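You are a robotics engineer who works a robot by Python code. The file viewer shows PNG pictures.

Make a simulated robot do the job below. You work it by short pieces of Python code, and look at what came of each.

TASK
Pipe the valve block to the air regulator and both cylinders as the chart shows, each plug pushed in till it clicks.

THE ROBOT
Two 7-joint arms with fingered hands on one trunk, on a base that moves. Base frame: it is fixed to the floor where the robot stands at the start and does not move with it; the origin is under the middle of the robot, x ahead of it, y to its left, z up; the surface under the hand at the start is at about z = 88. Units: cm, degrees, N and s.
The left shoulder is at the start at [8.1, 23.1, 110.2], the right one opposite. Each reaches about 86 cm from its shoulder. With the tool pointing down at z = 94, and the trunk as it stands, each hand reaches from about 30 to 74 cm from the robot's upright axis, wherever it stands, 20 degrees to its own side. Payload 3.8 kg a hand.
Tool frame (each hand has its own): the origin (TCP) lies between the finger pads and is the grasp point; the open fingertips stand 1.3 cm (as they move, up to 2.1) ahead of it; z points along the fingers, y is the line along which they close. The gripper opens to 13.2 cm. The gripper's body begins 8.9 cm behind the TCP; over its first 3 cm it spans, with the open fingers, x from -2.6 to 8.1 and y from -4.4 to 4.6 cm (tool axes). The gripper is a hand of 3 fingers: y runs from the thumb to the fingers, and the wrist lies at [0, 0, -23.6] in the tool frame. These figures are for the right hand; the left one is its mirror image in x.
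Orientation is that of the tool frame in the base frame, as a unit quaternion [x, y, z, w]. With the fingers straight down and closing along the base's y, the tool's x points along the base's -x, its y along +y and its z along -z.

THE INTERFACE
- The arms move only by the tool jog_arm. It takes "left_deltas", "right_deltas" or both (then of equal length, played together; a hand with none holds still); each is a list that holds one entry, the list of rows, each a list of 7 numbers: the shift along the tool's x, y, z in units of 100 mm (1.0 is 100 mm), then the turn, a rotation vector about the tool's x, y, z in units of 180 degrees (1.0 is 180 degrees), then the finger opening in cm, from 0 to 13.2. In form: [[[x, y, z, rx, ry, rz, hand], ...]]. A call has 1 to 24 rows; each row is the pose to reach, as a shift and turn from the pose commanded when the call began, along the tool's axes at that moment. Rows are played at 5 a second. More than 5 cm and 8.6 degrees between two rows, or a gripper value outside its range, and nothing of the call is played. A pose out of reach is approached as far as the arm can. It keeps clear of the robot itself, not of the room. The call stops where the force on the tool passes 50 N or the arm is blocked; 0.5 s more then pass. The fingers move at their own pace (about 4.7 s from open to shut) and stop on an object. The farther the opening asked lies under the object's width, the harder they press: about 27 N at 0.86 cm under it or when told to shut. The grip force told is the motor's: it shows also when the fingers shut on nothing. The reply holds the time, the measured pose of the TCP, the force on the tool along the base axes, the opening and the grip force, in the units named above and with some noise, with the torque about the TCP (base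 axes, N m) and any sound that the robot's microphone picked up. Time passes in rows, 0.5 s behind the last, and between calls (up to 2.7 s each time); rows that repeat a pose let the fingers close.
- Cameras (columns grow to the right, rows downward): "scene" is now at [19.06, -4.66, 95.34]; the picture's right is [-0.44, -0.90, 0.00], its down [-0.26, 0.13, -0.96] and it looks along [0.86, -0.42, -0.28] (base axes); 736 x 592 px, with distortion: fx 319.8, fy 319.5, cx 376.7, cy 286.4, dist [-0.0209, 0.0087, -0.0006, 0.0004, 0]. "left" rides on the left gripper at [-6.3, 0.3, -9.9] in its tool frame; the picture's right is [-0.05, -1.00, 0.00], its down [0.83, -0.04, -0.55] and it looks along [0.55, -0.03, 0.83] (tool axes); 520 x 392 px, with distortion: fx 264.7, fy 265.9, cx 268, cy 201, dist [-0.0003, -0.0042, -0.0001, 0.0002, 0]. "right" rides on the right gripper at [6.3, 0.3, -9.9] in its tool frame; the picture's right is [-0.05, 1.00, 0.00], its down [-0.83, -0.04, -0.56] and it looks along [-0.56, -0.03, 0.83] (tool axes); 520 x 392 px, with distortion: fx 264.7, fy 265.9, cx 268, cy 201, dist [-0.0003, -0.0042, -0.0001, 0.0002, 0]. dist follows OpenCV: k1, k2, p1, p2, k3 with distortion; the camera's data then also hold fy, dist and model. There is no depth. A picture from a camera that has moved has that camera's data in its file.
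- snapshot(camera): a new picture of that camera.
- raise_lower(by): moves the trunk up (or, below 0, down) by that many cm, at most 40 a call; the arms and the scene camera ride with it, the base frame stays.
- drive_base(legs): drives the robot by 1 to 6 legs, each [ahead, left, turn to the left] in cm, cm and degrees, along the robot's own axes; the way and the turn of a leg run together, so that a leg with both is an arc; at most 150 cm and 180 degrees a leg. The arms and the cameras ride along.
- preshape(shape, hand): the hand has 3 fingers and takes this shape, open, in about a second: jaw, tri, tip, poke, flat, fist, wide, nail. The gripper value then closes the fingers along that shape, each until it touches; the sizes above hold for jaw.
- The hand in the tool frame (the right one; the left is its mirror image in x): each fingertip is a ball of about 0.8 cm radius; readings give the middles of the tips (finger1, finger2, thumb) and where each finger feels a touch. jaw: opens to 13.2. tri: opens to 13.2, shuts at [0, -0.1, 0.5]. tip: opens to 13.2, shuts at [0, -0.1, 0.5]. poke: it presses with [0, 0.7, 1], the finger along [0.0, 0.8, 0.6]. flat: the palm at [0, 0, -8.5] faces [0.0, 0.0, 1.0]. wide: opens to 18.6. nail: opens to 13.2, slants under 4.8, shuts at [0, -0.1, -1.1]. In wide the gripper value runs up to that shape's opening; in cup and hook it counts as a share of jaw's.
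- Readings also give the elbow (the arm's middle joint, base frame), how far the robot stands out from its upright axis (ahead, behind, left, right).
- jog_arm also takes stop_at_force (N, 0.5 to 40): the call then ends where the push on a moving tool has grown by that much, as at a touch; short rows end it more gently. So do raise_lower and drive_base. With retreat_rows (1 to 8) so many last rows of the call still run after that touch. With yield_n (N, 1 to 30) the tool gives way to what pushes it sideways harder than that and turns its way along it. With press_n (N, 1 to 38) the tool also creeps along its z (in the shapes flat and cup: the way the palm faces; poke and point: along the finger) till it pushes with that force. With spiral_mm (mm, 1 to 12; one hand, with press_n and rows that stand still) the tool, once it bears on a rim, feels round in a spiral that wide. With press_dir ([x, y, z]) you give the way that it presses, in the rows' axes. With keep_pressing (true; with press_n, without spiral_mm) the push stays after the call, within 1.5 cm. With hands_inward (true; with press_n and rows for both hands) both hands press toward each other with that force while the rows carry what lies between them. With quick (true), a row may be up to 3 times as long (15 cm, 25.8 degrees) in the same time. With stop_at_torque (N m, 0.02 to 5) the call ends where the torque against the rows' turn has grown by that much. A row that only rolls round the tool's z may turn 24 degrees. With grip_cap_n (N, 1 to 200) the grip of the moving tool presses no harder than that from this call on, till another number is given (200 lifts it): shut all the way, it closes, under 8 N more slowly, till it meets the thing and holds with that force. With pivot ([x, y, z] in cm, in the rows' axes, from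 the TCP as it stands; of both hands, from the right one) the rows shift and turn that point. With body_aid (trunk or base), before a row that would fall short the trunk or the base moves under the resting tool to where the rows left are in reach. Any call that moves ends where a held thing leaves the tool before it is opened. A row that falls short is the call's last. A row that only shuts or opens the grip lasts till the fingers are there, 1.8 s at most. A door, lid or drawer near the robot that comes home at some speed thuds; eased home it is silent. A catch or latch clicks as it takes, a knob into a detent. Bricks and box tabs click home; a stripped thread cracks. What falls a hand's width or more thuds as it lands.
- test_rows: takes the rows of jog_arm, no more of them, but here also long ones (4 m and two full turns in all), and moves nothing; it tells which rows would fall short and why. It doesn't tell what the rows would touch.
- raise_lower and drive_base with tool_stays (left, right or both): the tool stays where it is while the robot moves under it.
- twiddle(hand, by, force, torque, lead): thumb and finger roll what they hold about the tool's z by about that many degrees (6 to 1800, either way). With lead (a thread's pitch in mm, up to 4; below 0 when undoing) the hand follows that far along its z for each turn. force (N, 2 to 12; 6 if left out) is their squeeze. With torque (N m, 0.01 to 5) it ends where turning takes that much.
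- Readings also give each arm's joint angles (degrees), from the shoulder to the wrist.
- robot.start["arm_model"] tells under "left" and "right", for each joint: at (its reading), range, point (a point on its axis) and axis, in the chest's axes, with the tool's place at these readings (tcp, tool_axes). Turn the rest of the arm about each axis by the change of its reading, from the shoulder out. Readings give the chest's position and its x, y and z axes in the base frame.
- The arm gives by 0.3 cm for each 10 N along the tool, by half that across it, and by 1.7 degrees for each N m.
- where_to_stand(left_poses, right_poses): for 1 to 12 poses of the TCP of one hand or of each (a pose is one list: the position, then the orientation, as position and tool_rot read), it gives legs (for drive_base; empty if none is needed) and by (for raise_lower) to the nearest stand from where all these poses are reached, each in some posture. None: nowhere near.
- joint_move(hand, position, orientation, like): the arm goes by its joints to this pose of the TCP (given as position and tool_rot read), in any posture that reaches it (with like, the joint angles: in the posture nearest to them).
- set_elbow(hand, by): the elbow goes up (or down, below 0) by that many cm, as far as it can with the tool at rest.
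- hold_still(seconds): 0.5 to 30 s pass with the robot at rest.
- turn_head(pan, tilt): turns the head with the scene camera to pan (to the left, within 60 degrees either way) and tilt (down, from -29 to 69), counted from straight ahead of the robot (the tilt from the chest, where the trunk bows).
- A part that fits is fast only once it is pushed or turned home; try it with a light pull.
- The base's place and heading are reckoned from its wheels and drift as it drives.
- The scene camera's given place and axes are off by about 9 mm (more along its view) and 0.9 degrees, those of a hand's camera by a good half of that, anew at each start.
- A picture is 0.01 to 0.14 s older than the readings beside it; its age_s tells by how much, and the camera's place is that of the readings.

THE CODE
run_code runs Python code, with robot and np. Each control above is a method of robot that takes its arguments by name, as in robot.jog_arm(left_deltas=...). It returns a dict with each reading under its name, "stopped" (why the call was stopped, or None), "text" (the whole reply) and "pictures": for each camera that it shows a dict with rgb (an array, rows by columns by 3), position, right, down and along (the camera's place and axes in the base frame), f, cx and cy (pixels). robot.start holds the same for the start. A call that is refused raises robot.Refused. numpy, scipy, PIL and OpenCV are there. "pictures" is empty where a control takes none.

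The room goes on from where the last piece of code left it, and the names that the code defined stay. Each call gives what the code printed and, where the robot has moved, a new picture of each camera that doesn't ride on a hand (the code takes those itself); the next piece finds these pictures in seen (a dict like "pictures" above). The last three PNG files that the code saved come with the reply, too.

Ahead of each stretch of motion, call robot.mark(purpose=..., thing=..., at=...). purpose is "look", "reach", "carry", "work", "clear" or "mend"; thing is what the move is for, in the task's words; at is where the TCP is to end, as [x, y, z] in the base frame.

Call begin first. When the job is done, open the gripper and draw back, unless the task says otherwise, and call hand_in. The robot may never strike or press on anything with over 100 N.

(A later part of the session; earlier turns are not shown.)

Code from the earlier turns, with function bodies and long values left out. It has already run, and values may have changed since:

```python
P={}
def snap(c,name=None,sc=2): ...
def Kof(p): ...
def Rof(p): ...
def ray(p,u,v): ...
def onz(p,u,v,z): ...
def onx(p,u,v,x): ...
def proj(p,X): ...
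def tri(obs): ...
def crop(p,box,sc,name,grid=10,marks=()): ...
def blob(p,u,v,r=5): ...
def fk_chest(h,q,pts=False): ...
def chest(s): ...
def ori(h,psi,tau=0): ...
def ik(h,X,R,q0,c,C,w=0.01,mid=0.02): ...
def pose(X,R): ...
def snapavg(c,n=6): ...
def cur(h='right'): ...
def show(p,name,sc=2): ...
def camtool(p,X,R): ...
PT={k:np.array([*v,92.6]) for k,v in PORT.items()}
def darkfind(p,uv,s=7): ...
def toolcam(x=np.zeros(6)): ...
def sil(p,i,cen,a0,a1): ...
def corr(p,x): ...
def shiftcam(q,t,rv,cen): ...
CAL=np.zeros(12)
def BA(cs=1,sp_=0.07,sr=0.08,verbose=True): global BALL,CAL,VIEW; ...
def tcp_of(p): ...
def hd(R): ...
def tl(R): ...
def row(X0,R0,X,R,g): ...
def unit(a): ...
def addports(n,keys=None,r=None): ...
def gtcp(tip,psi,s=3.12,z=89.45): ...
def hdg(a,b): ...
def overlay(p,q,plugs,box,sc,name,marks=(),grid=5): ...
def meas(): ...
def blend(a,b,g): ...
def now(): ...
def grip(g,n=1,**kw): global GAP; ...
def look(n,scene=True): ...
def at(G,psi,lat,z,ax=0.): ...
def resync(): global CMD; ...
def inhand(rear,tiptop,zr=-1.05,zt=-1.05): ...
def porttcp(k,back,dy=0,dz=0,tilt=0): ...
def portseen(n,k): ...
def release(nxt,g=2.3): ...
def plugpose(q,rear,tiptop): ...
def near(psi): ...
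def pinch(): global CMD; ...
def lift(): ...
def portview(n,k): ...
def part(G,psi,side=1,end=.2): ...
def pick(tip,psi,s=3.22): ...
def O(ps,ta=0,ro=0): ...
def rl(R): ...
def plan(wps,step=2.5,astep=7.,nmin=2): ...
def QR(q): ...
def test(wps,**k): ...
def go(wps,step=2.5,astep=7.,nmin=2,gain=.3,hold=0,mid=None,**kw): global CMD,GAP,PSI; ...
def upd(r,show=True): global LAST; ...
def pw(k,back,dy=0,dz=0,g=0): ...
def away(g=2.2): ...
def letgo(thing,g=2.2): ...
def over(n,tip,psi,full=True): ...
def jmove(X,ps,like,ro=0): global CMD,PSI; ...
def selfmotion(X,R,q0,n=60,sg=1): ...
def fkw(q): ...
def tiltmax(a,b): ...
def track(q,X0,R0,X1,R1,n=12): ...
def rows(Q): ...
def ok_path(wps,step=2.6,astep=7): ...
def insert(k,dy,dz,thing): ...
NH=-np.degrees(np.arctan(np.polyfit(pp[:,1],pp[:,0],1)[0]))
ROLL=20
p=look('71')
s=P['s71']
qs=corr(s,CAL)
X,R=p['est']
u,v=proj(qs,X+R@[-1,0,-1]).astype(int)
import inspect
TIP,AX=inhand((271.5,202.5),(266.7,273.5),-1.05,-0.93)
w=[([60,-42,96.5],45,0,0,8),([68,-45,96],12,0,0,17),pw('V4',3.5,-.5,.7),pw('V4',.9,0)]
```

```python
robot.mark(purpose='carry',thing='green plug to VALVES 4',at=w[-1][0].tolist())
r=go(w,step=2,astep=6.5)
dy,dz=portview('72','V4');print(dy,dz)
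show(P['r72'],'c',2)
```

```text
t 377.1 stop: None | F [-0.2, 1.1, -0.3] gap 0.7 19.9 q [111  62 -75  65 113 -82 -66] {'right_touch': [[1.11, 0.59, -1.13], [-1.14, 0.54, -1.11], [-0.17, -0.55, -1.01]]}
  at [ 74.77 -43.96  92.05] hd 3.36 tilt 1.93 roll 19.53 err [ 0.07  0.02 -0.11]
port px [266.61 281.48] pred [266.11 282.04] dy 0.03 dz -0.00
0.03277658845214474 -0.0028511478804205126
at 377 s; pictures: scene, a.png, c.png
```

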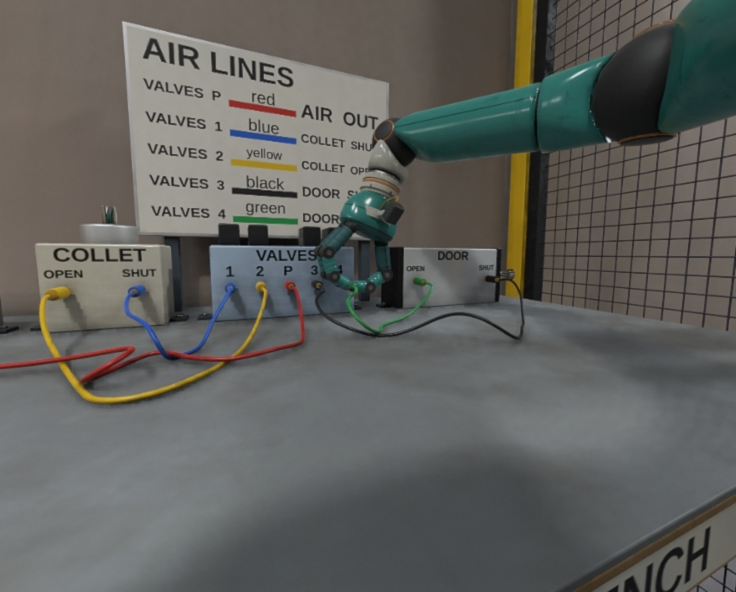

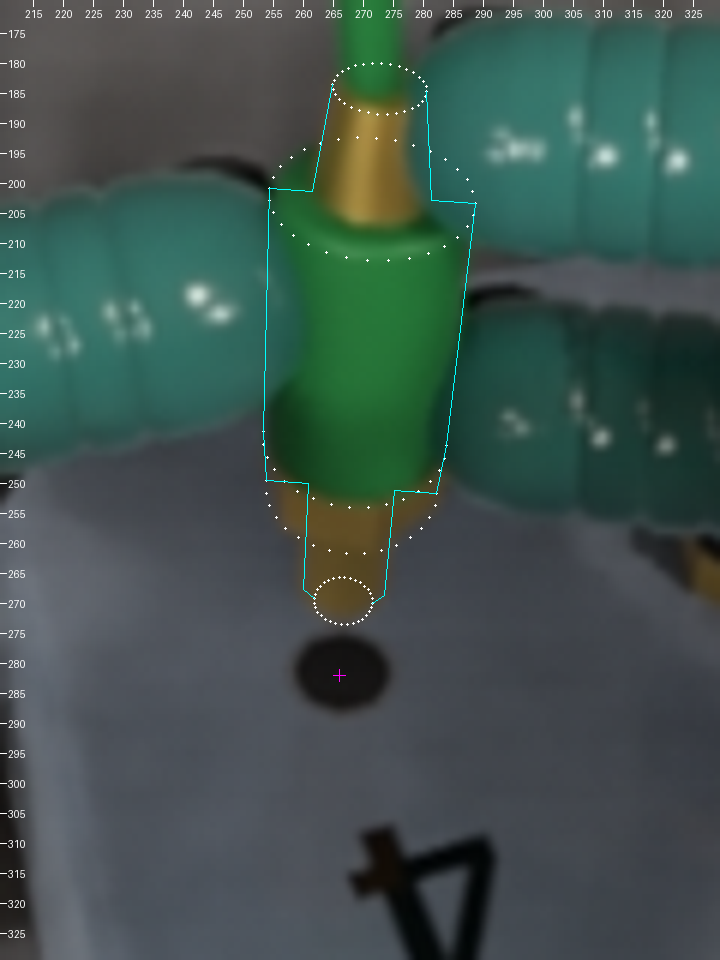

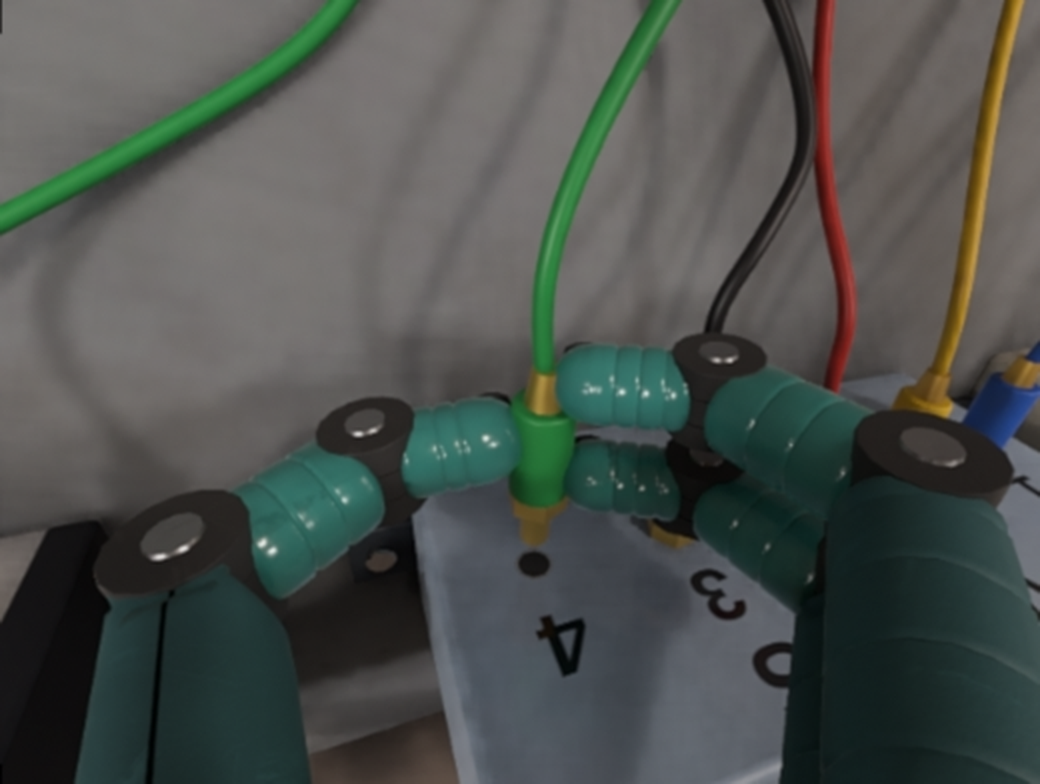

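```python
ok=insert('V4',dy,dz,'green plug into VALVES 4');print(ok)
p=look('73');overlay(p,toolcam(CAL),[(TIP,AX)],(210,170,330,330),6,'a',marks=[proj(corr(p,CAL),PT['V4'])])
```

```text
t 378.8 stop: None | F [-4.1, 0.6, 0.2] gap 0.69 19.9 q [111  59 -75  60 113 -84 -69] {'right_touch': [[1.19, 0.5, -1.12], [-1.11, 0.61, -1.08], [-0.04, -0.55, -1.07]]}
  at [ 76.12 -43.96  92.16] hd 3.42 tilt 2.34 roll 19.97 err [-0.08  0.04  0.01]
t 380.7 stop: None | F [-10.3, 0.2, -0.8] gap 0.68 20.7 q [112  57 -75  55 113 -85 -71] {'right_touch': [[1.06, 0.61, -1.12], [-1.05, 0.61, -1.03], [-0.08, -0.56, -1.06]], 'heard': 'snap'}
  at [ 76.94 -44.01  92.2 ] hd 3.60 tilt 2.02 roll 19.99 err [-0.41  0.02  0.05]
t 381.9 stop: None | F [5.7, 1.4, -1.1] gap 0.67 20.3 q [111  58 -74  56 113 -84 -70] {'right_touch': [[1.06, 0.48, -1.08], [-1.12, 0.6, -1.09], [-0.08, -0.6, -1.13]]}
  at [ 76.81 -44.    92.16] hd 3.33 tilt 2.31 roll 20.05 err [0.21 0.01 0.  ]
True
at 382 s; pictures: scene, a.png
```

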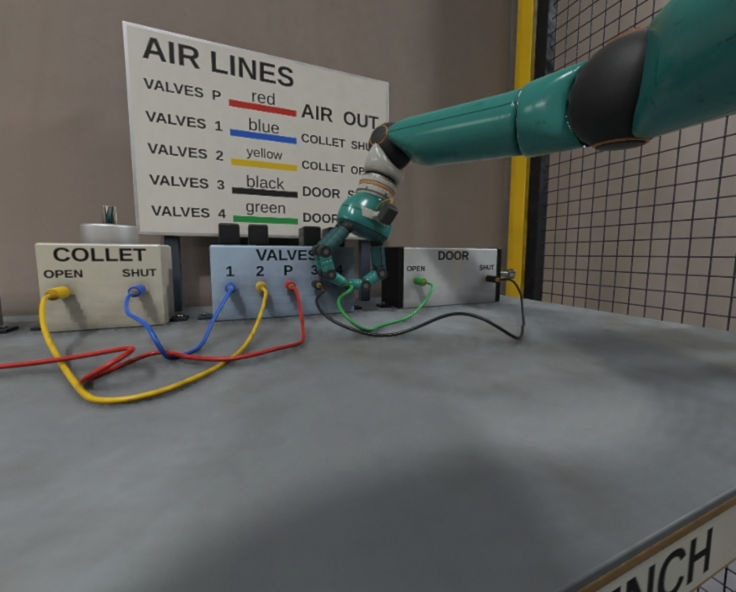

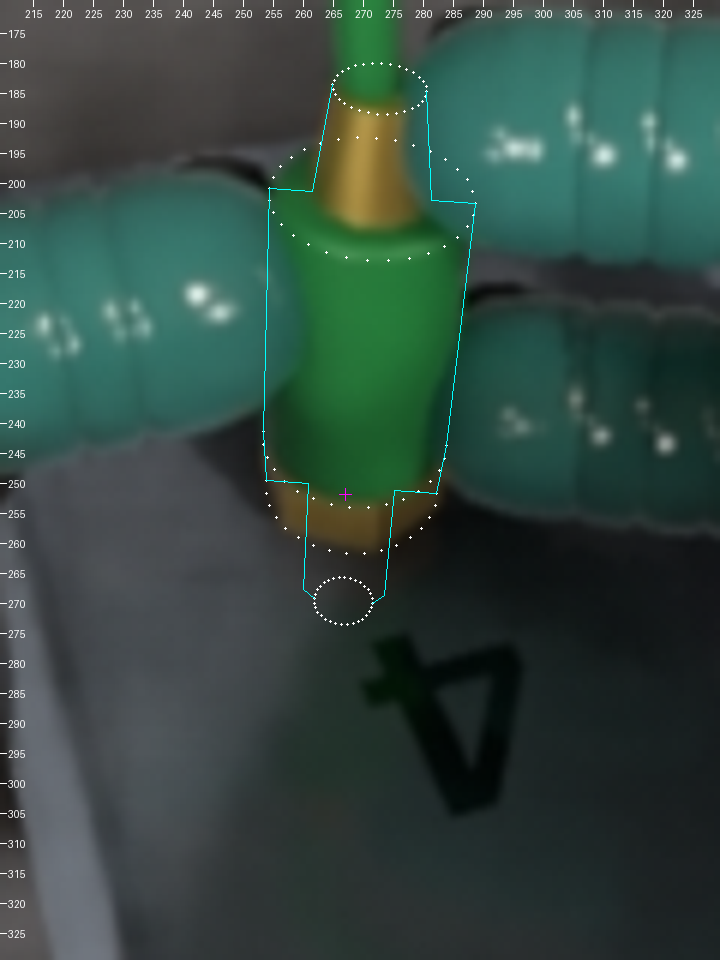

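```python
w=away()+[([67,-45,101.5],2,0,4,8),([56,-44,105],0,0,7,0)]
if ok_path(w):
    robot.mark(purpose='clear',thing='green plug in VALVES 4',at=[56,-44,105]);grip(2.2)
    w=away()+[([67,-45,101.5],2,0,4,8),([56,-44,105],0,0,7,0)]
    r=go(w,step=2.2)
look('74')
show(P['r74'],'c',2)
crop(P['s74'],(0,10,560,420),3,'b')
```

```text
15 rows every row is in reach
t 383.9 stop: None | F [-0.4, -0.8, 0.1] gap 2.24 0.1 q [111  57 -74  56 113 -85 -70] {'right_mean force': [0.18, 0.2, -0.11]}
  tips [[1.25, 1.95, -1.04], [-1.17, 1.92, -1.07], [-0.09, -1.94, -1.16]]
t 386.9 stop: None | F [-0.1, -0.6, 0.5] gap 7.01 0.0 q [ 130   78  -73  108  115 -102  -28] {}
  at [ 55.94 -43.93 104.98] hd -0.00 tilt 0.06 roll -0.08 err [-0.06  0.07 -0.02]
at 387 s; pictures: scene, c.png, b.png
```

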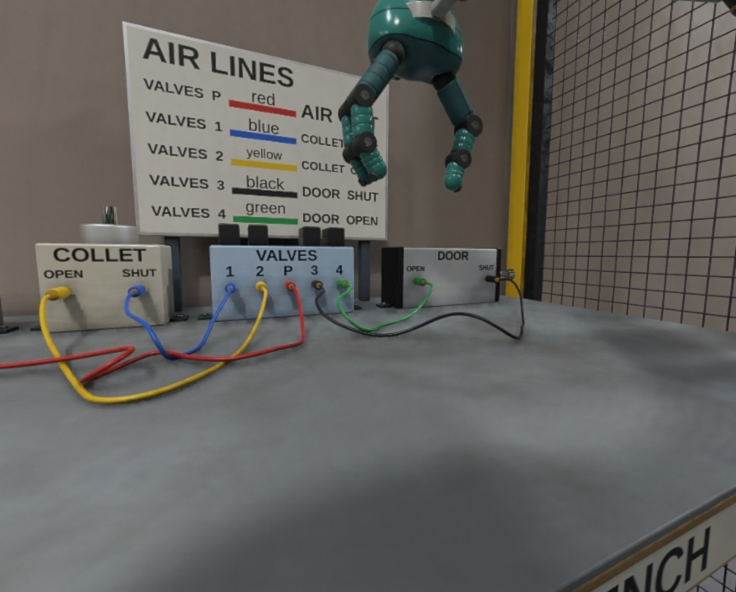

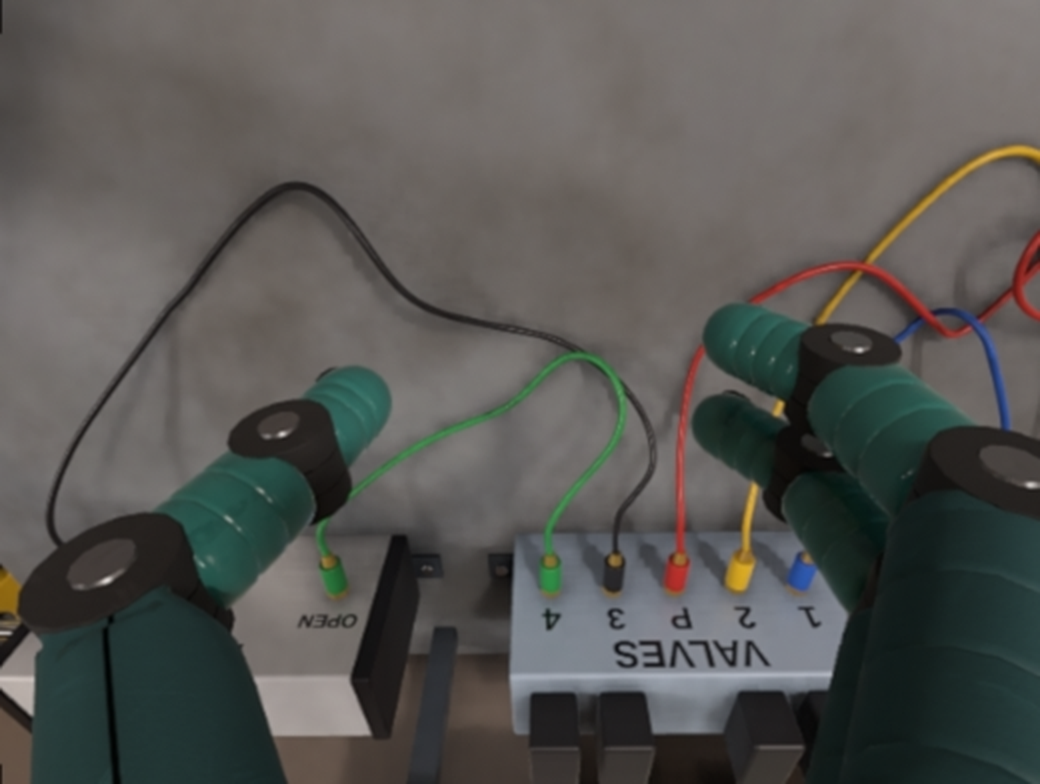

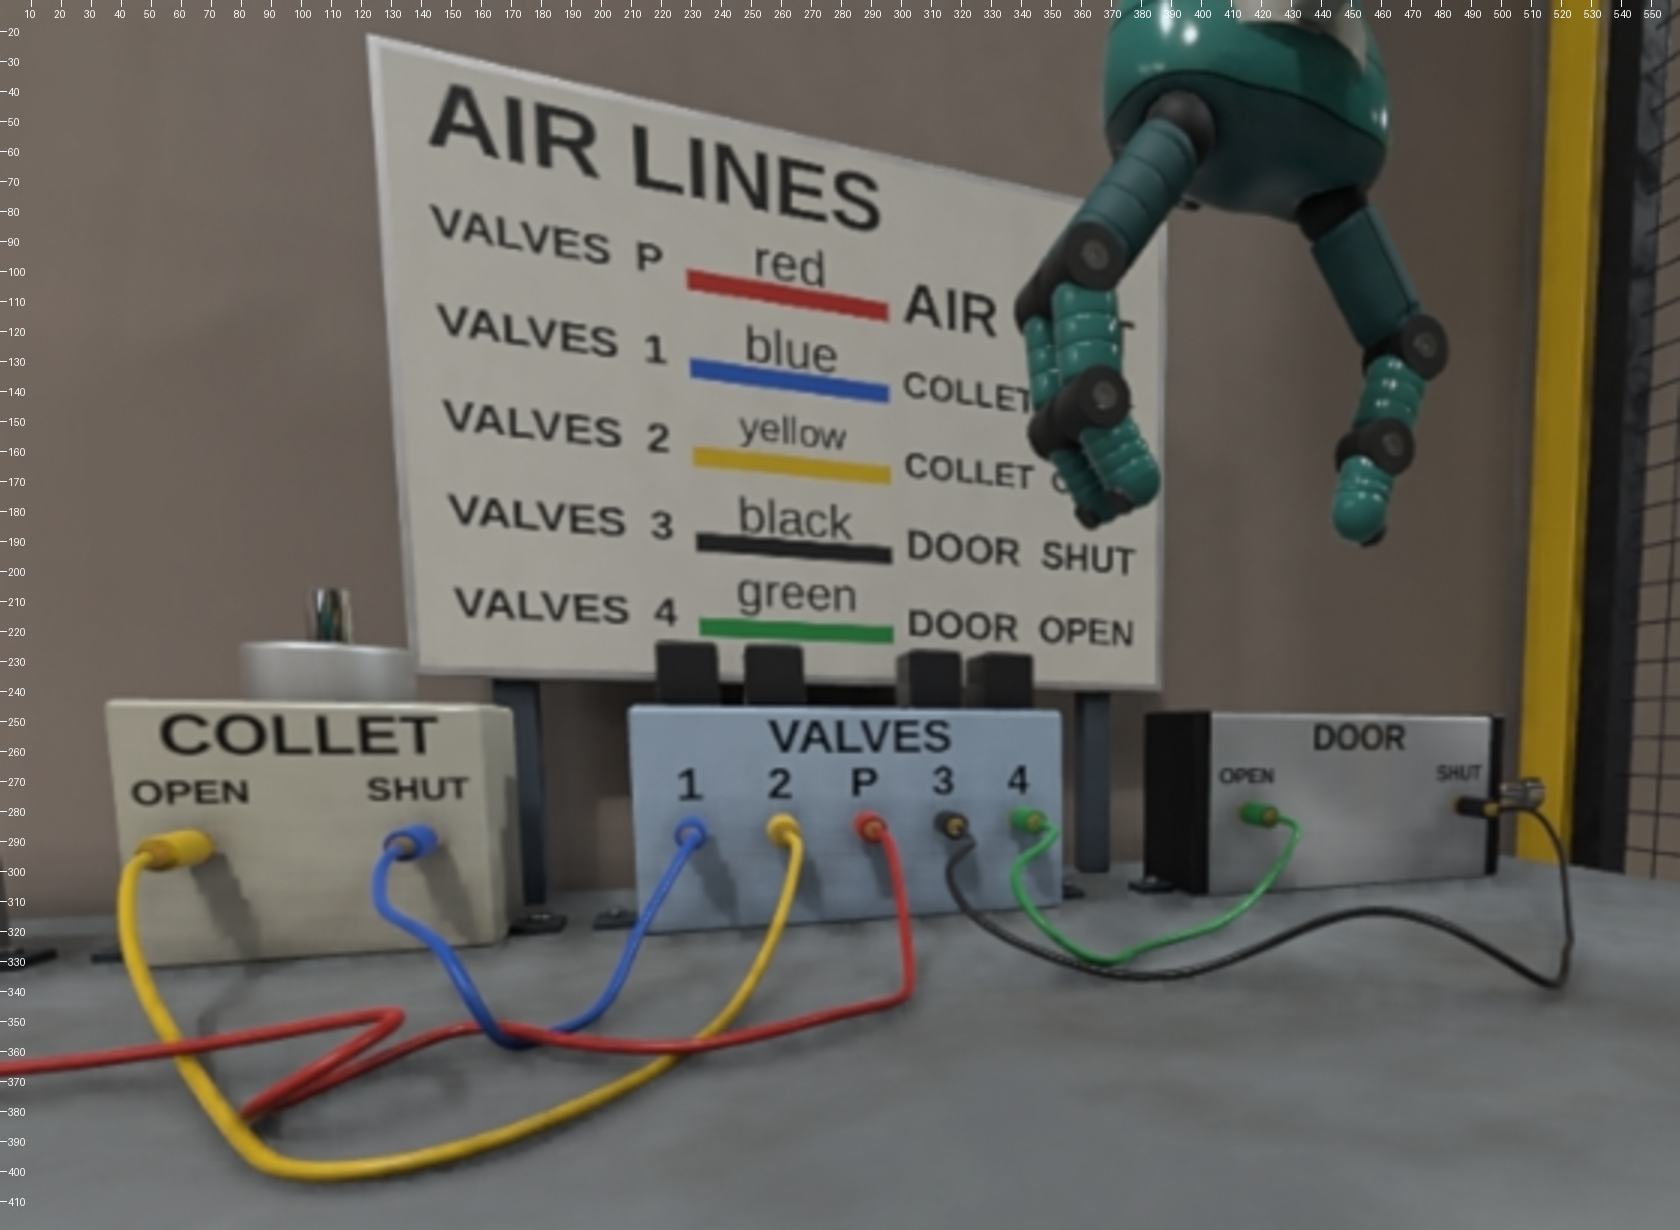

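```python
r=robot.snapshot(camera='left');pl=r['pictures']['left']
show(pl,'a',2)
u=proj(pl,PT['AIR']);print(u)
if 0<u[0]<520 and 0<u[1]<392:
    crop(pl,(int(max(0,u[0]-70)),int(max(0,u[1]-70)),int(min(520,u[0]+70)),int(min(392,u[1]+50))),6,'b')
```

```text
[-121465.88  323441.04]
at 387 s; pictures: a.png
```

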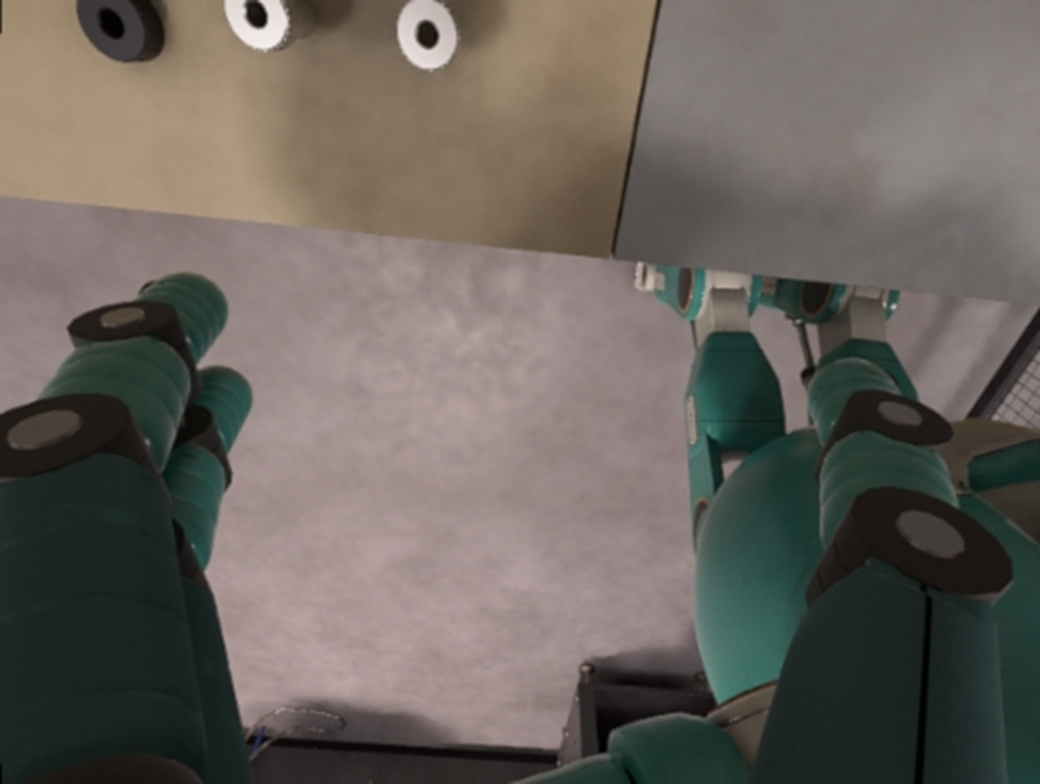

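```python
s=P['s74'];al=np.array(s['along']);print(al,np.degrees(np.arctan2(al[1],al[0])),np.degrees(np.arcsin(-al[2])))
robot.mark(purpose='look',thing='air regulator, valve block and both cylinders',at=[56,-44,105])
r=robot.turn_head(pan=-6,tilt=float(np.degrees(np.arcsin(-al[2]))))
print(r['stopped'])
look('75');crop(P['s75'],(100,30,736,430),3,'b')
```

```text
[ 0.9  -0.42 -0.1 ] -24.794855694814785 5.975316197659787
None
at 388 s; pictures: scene, b.png
```

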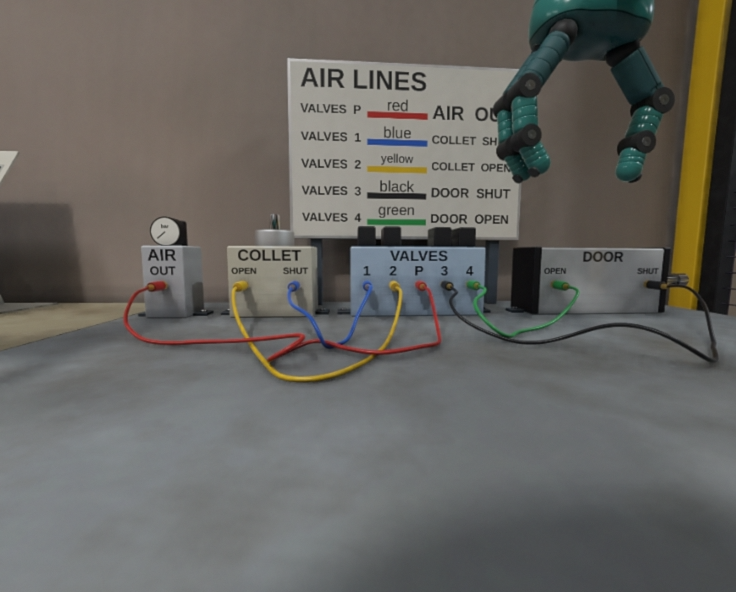

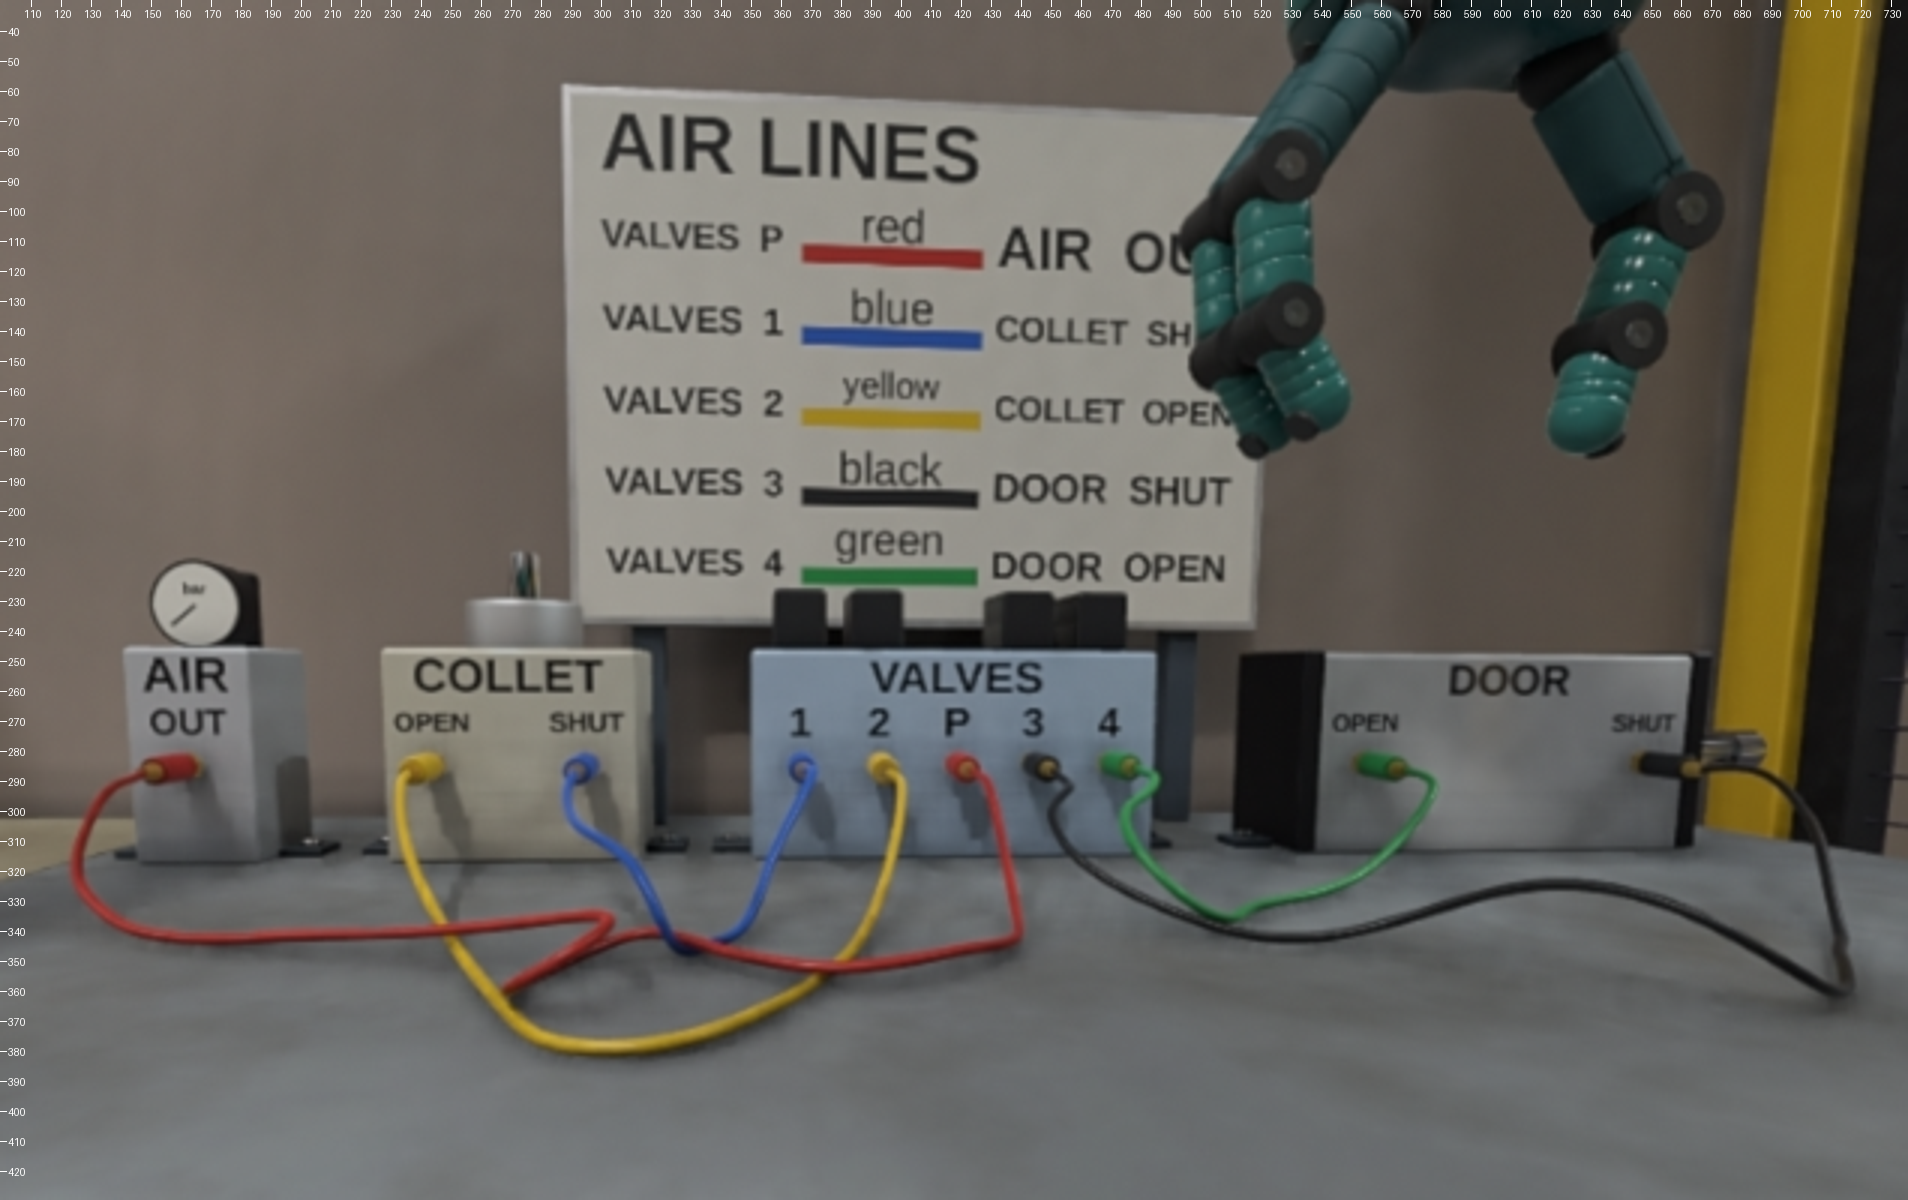

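Request:
hand_in()

```text
Handed in.
```

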